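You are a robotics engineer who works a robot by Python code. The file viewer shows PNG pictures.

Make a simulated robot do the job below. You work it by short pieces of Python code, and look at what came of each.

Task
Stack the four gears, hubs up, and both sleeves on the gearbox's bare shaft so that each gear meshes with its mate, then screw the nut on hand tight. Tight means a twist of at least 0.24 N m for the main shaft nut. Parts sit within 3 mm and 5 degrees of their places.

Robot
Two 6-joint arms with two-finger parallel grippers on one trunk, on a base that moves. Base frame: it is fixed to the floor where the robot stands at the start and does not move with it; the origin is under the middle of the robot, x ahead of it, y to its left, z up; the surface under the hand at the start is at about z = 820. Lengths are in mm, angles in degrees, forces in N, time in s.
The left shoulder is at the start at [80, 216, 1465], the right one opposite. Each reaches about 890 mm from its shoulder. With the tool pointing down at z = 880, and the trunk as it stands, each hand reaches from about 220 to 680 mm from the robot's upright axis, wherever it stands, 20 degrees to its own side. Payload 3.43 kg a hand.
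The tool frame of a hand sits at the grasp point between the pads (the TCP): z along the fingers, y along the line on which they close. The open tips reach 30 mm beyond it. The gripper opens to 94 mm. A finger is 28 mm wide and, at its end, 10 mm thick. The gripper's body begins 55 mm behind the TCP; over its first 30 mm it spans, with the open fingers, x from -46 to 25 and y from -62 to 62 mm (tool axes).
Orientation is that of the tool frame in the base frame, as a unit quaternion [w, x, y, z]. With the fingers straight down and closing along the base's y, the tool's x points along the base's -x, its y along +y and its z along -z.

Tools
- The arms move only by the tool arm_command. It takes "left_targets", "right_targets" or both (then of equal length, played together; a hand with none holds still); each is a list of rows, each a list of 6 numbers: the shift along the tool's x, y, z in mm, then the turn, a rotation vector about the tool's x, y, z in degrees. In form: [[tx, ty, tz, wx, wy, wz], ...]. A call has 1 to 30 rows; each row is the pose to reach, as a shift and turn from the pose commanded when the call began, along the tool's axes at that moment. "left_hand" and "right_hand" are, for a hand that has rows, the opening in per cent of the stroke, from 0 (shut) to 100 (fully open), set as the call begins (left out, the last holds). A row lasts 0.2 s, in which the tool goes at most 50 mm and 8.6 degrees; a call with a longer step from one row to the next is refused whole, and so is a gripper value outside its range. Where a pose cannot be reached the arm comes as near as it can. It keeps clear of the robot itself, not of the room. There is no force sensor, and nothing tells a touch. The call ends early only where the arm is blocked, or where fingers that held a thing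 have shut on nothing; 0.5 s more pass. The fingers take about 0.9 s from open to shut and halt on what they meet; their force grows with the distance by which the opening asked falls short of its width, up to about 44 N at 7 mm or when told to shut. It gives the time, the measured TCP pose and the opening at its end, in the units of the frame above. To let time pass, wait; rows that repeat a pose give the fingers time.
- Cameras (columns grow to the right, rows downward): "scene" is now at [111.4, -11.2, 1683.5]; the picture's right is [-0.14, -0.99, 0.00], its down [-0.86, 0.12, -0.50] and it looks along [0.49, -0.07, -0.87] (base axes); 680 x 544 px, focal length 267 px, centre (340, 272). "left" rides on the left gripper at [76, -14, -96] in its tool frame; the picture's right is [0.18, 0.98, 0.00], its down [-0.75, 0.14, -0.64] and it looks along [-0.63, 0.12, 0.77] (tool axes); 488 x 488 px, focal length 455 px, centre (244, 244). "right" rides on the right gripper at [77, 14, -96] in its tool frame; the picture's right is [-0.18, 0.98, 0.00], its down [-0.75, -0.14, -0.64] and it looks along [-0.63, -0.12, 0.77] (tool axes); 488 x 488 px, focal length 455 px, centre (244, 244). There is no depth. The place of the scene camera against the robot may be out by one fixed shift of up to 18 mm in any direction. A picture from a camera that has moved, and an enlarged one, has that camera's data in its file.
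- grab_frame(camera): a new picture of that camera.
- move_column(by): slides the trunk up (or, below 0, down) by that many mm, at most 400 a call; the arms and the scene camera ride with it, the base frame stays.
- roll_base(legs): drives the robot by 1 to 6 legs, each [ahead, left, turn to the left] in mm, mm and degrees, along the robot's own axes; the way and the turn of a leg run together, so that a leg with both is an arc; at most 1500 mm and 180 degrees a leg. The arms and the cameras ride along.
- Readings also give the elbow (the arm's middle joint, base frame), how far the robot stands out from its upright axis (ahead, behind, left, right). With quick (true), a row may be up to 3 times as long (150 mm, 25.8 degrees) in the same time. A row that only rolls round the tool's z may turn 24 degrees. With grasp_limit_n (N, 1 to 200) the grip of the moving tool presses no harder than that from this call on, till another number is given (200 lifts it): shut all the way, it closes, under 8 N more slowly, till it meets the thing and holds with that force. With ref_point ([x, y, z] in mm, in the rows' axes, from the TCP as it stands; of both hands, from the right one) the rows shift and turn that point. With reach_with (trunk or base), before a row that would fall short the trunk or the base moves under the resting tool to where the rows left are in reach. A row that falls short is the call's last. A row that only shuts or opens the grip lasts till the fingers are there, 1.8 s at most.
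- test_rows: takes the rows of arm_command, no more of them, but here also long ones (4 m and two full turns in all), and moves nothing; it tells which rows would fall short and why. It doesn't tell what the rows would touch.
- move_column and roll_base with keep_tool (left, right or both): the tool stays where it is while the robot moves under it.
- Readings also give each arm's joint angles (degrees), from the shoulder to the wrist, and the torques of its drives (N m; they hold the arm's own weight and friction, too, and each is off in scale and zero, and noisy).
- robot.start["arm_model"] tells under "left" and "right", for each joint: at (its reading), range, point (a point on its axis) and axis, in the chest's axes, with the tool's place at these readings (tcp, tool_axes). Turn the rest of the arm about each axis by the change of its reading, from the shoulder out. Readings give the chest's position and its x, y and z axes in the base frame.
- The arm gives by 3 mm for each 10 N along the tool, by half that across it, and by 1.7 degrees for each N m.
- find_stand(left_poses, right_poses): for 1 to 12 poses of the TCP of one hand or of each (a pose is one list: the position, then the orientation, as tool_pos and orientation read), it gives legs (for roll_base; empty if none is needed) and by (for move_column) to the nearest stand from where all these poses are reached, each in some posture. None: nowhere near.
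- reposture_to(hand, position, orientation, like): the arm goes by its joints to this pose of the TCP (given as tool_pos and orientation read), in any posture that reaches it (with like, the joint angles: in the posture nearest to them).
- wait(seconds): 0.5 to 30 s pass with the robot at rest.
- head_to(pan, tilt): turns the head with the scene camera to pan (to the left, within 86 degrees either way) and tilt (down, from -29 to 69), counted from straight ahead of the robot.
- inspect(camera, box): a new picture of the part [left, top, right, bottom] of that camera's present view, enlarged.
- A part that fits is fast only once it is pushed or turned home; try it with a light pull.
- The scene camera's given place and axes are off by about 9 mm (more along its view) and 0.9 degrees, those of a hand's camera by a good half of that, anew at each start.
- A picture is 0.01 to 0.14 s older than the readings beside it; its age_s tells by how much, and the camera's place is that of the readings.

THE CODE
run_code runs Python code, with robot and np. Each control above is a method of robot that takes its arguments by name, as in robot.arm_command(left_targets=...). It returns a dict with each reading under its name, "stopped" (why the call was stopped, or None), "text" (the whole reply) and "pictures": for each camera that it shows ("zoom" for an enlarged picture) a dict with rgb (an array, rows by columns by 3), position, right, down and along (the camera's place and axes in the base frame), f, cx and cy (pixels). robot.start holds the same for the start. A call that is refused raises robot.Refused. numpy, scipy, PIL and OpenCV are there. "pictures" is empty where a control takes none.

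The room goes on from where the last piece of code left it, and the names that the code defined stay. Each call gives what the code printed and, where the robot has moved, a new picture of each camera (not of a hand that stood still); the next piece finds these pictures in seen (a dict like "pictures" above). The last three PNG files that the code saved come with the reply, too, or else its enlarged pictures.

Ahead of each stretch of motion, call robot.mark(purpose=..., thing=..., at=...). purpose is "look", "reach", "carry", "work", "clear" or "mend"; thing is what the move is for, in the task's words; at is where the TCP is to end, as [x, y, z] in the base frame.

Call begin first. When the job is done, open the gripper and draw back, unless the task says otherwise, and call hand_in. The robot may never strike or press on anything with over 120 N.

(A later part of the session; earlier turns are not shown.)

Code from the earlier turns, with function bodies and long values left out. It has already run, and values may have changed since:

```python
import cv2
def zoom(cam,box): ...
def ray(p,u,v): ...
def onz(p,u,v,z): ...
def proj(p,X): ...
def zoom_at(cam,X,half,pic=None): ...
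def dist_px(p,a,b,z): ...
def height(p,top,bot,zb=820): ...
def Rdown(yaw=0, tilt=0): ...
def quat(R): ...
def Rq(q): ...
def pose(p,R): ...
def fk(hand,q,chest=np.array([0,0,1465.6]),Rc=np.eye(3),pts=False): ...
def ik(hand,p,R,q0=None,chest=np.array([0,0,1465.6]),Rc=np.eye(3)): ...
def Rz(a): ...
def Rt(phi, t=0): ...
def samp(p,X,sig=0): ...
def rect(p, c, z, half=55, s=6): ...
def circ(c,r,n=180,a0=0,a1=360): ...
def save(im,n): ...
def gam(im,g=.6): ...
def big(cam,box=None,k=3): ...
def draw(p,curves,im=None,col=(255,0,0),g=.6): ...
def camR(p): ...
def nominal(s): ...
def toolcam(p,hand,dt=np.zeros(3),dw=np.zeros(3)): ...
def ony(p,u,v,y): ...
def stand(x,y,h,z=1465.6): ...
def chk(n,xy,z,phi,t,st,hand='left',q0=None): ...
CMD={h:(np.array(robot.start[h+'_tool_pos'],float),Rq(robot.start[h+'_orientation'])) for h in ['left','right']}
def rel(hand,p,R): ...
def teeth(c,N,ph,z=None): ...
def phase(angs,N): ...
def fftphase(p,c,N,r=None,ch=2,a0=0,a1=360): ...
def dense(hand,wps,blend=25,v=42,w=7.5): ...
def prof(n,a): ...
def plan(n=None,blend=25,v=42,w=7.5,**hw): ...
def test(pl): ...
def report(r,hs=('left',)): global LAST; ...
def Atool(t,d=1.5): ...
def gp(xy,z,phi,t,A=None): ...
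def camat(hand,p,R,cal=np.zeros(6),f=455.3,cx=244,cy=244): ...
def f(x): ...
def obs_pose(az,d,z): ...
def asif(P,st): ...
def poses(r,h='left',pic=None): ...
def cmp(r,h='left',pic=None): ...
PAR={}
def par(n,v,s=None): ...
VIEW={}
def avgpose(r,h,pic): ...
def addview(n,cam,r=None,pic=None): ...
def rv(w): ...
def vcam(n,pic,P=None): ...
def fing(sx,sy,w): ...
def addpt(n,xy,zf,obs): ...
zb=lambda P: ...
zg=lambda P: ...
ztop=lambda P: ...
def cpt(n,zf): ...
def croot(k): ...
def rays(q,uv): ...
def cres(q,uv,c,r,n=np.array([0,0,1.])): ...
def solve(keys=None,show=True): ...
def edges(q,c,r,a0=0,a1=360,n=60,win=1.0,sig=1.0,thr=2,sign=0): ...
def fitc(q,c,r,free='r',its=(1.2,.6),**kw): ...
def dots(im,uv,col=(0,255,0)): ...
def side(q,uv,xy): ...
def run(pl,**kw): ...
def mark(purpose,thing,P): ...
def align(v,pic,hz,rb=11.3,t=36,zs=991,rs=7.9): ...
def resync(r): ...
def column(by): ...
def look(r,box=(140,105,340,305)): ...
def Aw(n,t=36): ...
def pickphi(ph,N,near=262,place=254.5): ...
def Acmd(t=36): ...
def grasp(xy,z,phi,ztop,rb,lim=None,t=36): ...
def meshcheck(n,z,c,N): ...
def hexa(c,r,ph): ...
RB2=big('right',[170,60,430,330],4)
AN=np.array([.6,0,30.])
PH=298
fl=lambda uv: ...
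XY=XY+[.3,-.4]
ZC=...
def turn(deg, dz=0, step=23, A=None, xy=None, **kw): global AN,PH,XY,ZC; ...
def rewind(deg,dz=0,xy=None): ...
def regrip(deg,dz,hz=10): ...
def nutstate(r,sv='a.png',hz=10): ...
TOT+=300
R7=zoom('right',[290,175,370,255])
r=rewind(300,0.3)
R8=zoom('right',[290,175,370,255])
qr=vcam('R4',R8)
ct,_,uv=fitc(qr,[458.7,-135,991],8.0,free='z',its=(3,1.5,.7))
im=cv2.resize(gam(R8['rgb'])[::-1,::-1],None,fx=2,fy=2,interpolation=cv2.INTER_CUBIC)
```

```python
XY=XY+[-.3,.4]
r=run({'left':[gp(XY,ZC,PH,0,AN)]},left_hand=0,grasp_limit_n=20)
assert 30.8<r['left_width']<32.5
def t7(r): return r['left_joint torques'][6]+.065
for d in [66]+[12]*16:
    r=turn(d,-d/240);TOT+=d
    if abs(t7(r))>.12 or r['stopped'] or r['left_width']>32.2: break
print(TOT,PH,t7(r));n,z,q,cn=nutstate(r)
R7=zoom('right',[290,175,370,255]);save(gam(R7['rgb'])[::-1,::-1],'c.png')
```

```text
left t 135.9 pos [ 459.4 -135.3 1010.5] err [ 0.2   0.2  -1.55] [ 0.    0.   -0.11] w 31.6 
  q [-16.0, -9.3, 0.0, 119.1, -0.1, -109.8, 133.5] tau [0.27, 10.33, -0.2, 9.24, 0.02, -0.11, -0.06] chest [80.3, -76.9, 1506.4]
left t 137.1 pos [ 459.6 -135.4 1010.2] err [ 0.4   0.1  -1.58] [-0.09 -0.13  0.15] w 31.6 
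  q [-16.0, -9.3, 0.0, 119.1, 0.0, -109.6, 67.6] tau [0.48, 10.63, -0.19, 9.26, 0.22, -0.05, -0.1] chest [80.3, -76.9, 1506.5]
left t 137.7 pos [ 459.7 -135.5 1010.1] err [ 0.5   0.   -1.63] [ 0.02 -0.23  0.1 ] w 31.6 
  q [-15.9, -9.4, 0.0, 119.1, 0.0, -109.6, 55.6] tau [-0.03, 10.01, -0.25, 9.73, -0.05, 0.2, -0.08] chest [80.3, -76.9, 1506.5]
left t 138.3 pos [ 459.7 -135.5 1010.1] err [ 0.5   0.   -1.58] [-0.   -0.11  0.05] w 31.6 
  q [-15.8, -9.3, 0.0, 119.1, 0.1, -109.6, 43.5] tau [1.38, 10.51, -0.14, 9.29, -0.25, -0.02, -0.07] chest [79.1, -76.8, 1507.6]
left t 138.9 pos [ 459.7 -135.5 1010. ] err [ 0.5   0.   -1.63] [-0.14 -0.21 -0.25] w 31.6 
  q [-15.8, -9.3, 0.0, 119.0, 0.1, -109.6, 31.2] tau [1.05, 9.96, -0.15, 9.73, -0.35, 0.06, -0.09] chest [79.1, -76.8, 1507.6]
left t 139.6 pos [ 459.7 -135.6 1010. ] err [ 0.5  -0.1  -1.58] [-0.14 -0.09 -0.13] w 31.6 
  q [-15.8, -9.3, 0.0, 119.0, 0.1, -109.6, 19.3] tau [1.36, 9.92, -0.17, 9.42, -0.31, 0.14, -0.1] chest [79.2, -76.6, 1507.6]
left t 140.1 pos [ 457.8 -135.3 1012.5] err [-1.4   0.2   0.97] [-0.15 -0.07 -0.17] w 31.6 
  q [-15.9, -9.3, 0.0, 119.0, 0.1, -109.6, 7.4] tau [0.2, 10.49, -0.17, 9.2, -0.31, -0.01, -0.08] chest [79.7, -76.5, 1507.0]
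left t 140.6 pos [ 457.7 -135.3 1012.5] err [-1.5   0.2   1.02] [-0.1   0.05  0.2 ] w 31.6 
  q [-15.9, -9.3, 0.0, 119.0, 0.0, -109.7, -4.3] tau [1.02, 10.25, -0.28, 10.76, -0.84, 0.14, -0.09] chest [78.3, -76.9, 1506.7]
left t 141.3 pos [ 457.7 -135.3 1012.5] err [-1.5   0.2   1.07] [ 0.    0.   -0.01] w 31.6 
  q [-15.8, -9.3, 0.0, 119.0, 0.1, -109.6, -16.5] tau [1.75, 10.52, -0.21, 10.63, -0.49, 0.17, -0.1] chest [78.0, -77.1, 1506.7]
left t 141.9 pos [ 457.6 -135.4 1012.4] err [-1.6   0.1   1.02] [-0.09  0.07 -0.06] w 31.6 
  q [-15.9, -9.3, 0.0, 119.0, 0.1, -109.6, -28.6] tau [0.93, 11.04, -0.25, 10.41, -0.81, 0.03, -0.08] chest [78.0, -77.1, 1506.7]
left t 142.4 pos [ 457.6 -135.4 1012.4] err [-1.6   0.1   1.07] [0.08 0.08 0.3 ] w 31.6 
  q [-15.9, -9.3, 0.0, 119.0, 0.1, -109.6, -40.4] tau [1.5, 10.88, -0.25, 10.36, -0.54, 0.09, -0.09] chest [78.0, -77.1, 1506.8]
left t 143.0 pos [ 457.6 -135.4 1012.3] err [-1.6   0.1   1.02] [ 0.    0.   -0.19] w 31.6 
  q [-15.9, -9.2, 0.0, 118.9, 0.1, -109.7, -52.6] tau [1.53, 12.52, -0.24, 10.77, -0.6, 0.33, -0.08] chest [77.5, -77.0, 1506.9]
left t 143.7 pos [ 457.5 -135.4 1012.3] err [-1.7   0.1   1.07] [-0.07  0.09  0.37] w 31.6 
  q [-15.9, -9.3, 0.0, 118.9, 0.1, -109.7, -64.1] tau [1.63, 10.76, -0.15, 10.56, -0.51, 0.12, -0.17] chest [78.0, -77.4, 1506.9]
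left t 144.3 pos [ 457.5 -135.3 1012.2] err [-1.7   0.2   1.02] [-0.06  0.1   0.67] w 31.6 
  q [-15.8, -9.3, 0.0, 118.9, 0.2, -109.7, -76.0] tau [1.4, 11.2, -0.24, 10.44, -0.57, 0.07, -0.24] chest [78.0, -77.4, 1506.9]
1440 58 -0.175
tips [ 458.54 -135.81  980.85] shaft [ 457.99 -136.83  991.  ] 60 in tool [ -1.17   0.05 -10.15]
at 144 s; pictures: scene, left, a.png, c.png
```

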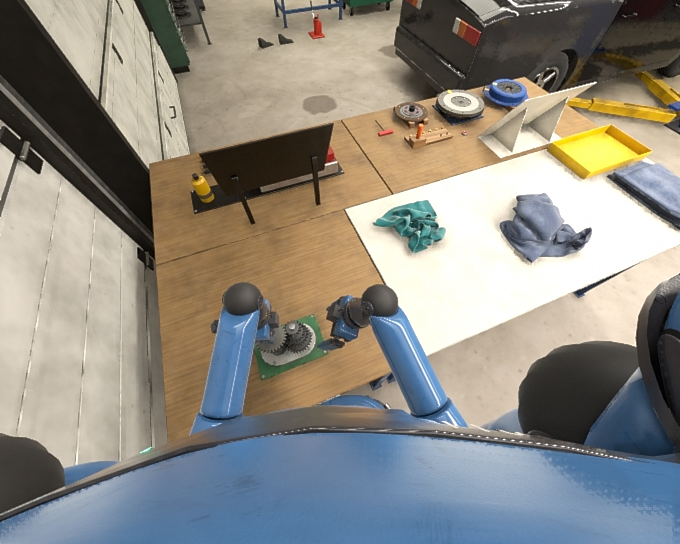

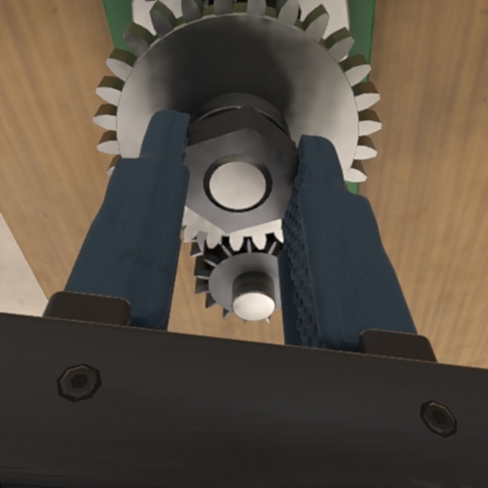

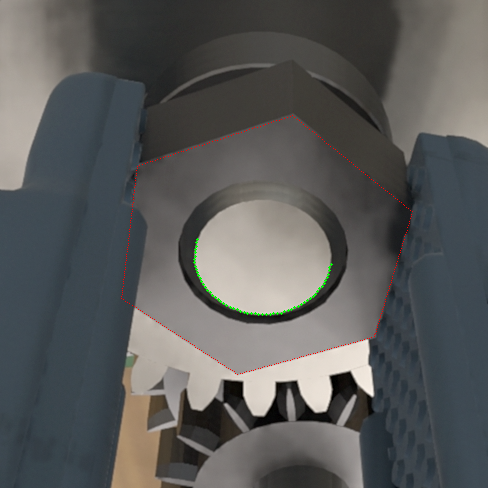

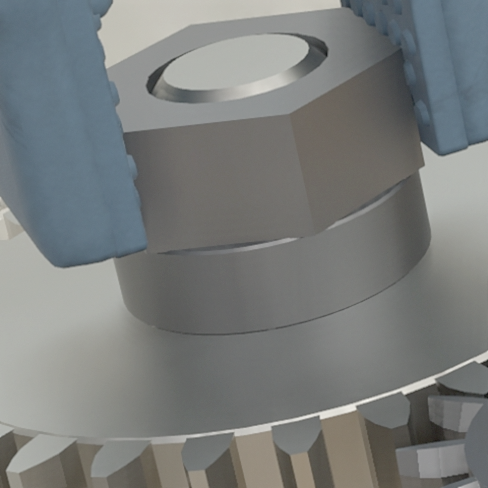

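```python
for d in [22,12,10,8]:
    r=turn(d,-d/240-.2);TOT+=d
    if abs(t7(r))>.39 or r['stopped'] or r['left_width']>32.4: break
print(TOT,PH,t7(r));n,z,q,cn=nutstate(r)
R7=zoom('right',[290,175,370,255]);save(gam(R7['rgb'])[::-1,::-1],'c.png')
```

```text
left t 144.9 pos [ 457.6 -135.2 1012.2] err [-1.6   0.3   1.32] [0.   0.36 0.83] w 31.3 
  q [-15.8, -9.2, 0.0, 118.8, 0.2, -109.8, -97.8] tau [0.87, 9.67, -0.24, 10.1, -0.48, 0.19, -0.43] chest [77.7, -77.2, 1507.0]
left t 145.8 pos [ 458.  -135.  1012.2] err [-1.2   0.5   1.57] [0.18 0.27 1.07] w 32.1 
  q [-15.8, -9.1, 0.0, 118.8, 0.1, -109.9, -109.5] tau [-0.12, 9.51, -0.17, 9.8, 0.4, 0.34, -0.52] chest [79.3, -76.8, 1507.1]
1474 24 -0.455
tips [ 459.17 -134.41  981.72] shaft [ 457.   -135.62  991.  ] 57 in tool [-2.5   0.14 -9.27]
at 146 s; pictures: scene, left, a.png, c.png
```

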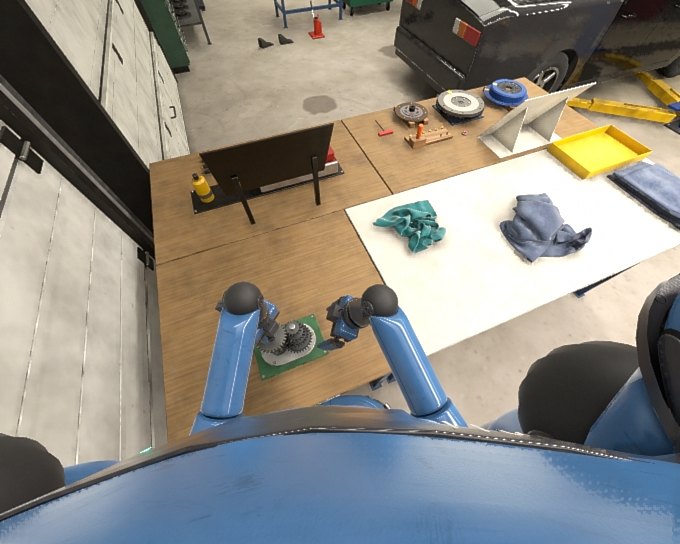

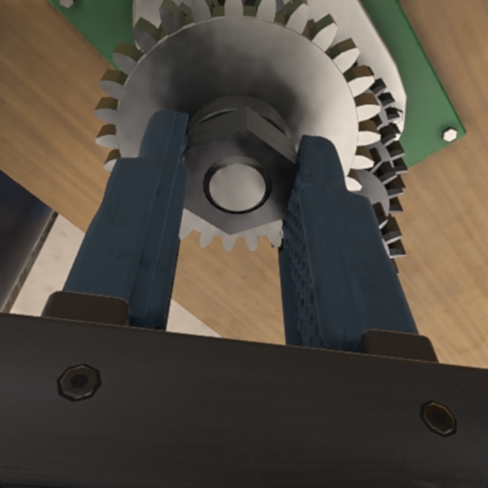

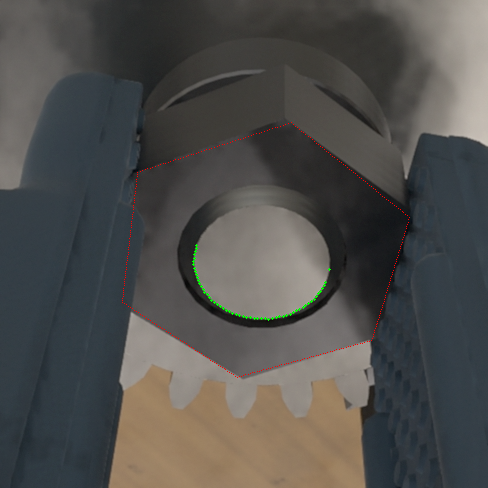

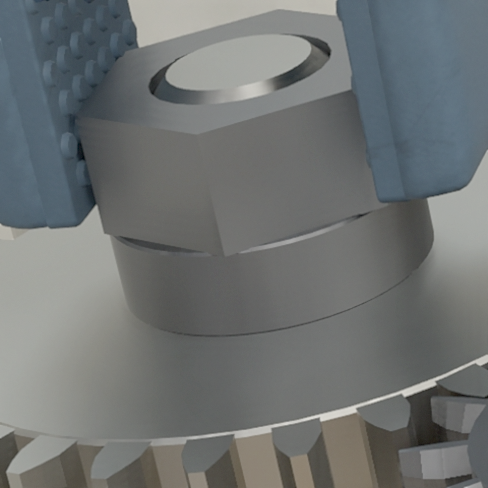

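```python
tg=gp([560,-60],1010,PH,0)
pl=plan(left=[gp(XY+[1,.5],1003,PH,0),tg],blend=12,v=26);test(pl)
print([np.round(p,0).tolist() for p,R in pl['left']])
mark('clear','nut',tg)
r=run({'left':[CMD['left']]},left_hand=80)
R8=zoom('right',[290,175,370,255])
pl['left']=[gp(XY,989,PH,0),gp(XY+[1,.5],1001,PH,0),gp(XY+[12,8],1005,PH,0),gp(XY+[37,27],1007,PH,0),gp(XY+[68,51],1009,PH,0),gp(XY+[92,69],1010,PH,0),tg]
r=run(pl)
R9=zoom('right',[290,175,370,255]);save(np.hstack([gam(x['rgb'])[::-1,::-1] for x in (R7,R9)]),'a.png')
RB3=big('right',[150,0,420,270],4);addview('R5','right',r,RB3);qr=vcam('R5',RB3);save(gam(RB3['rgb'])[::-1,::-1],'b.png')
S9=zoom('scene',[246,308,322,382]);save(gam(S9['rgb']),'c.png')
```

```text
8 rows: every row is in reach
[[459.0, -135.0, 1017.0], [463.0, -133.0, 1032.0], [482.0, -119.0, 1035.0], [502.0, -104.0, 1036.0], [521.0, -89.0, 1037.0], [541.0, -74.0, 1039.0], [555.0, -64.0, 1040.0], [560.0, -60.0, 1040.0]]
left t 146.6 pos [ 457.6 -134.8 1013. ] err [-1.6   0.7   2.37] [-0.09 -0.14  0.13] w 75.3 
  q [-15.9, -9.4, 0.0, 119.2, 0.1, -109.7, -110.5] tau [0.16, 9.15, -0.21, 8.39, 0.07, 0.14, -0.08] chest [79.3, -76.7, 1507.1]
left t 148.4 pos [ 559.1  -58.6 1041.1] err [-0.9  1.4  1.1] [ 0.02 -0.11  0.13] w 75.3 
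  q [6.3, -1.3, 0.0, 116.7, 0.0, -115.3, -132.6] tau [0.02, 11.38, -0.26, 8.08, -0.01, 0.16, -0.09] chest [79.3, -76.6, 1507.1]
at 148 s; pictures: scene, left, a.png, b.png, c.png
```

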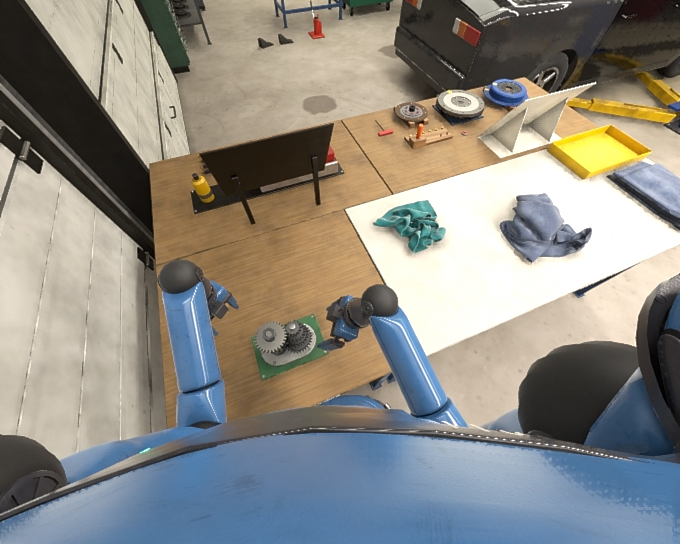

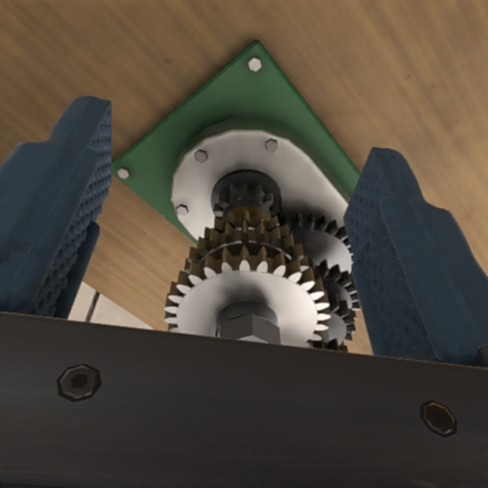

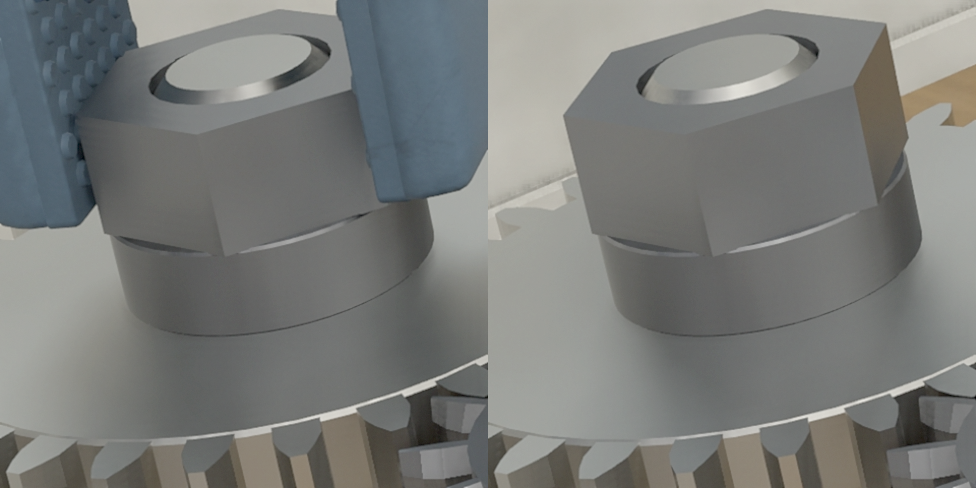

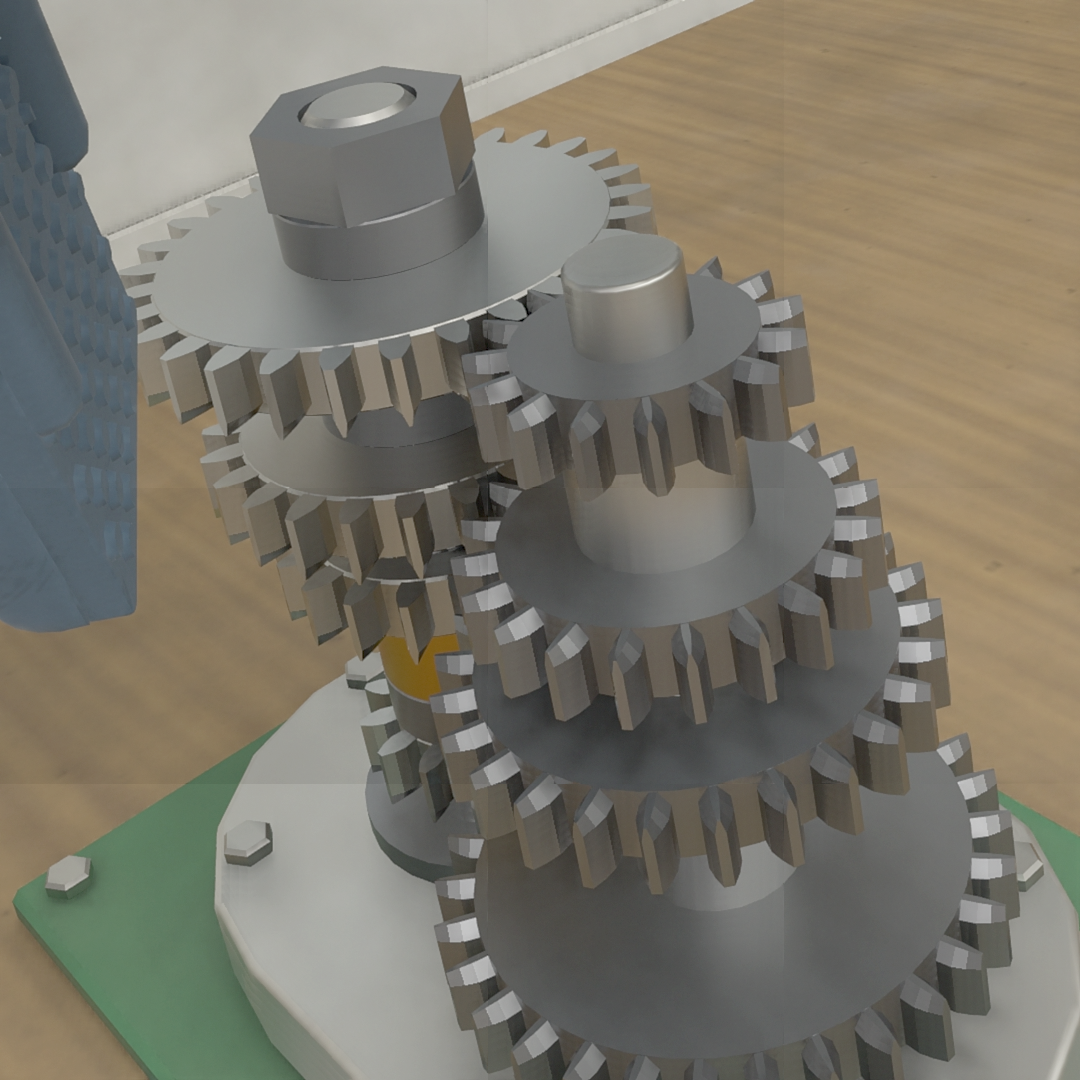

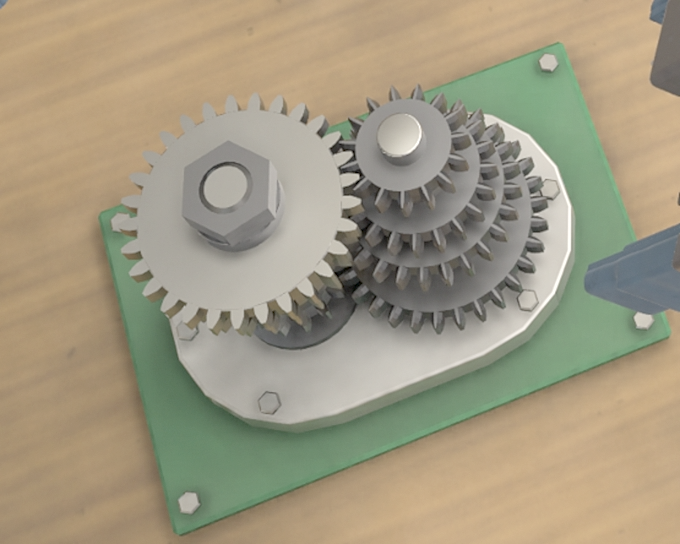

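```python
qr=vcam('R2',RB2)
ct,_,uv=fitc(qr,[*PAR['cs'],966.9],18.65,free='z',its=(4,2,1));sh=ct-[*PAR['cs'],966.9];print('view shift',sh,len(uv))
cur=[]
for zc,rc,N in zip(PAR['zc'],PAR['rc'],[14,19,24,29]):
    cur+=[circ(np.r_[PAR['cs'],zc]+sh,rc,400,140,320),circ(np.r_[PAR['ms'],zc]+sh,1.5*N+3,400,130,235)]
save(draw(qr,cur)[::-1,::-1],'a.png')
LF=zoom('left',[150,140,370,360]);save(gam(LF['rgb'],.5)[::-1,::-1],'b.png')
```

```text
view shift [-3.28 -1.59  1.09] 39
at 148 s; pictures: a.png, b.png
```

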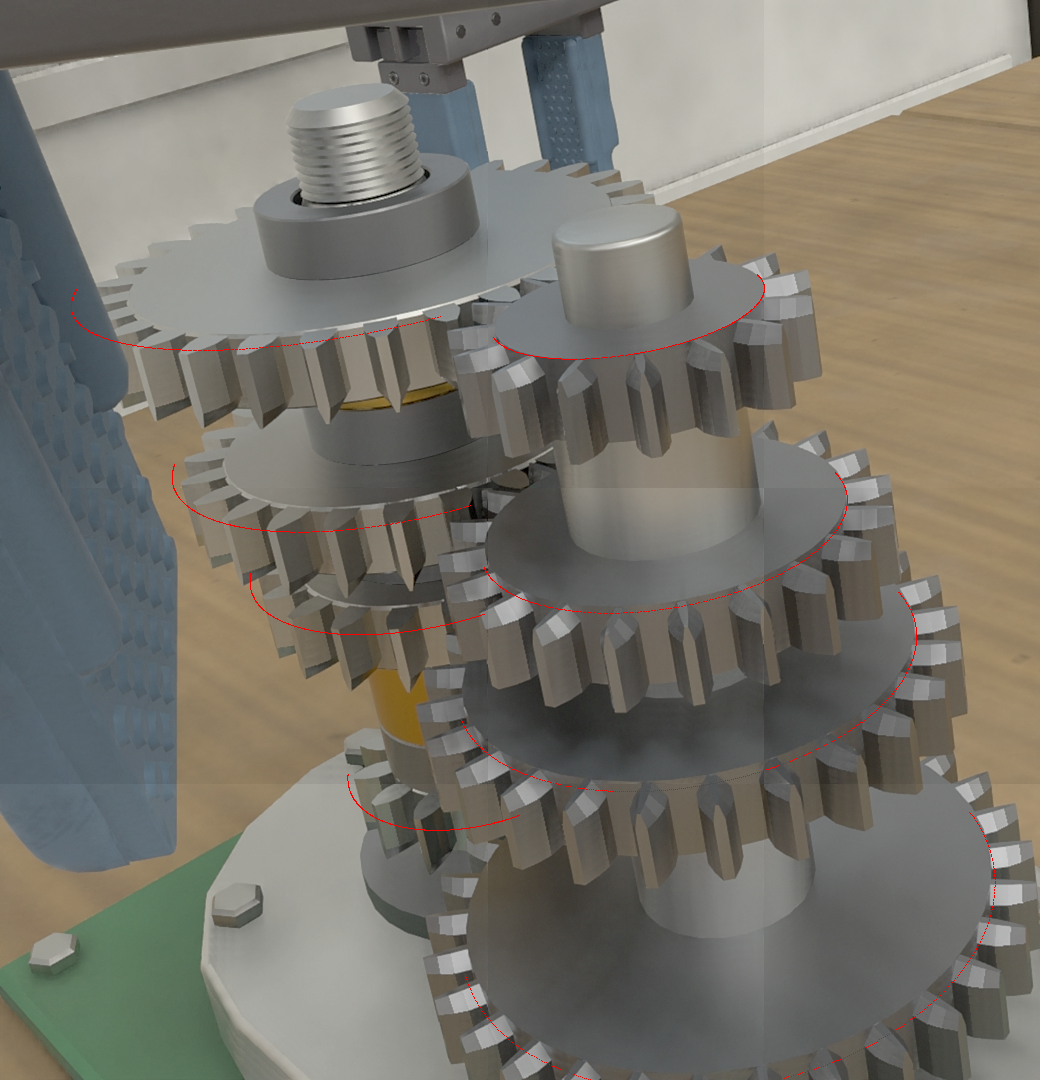

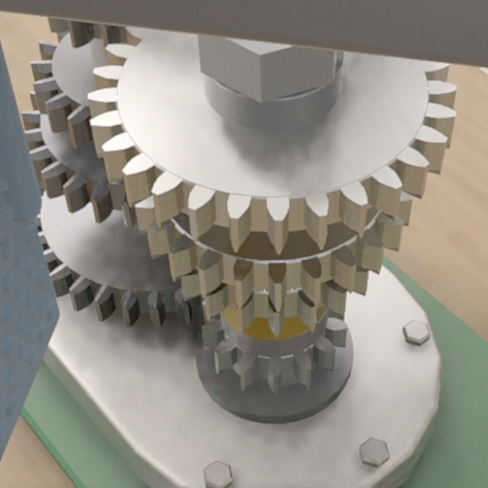

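Request:
hand_in()

```text
Handed in.
```

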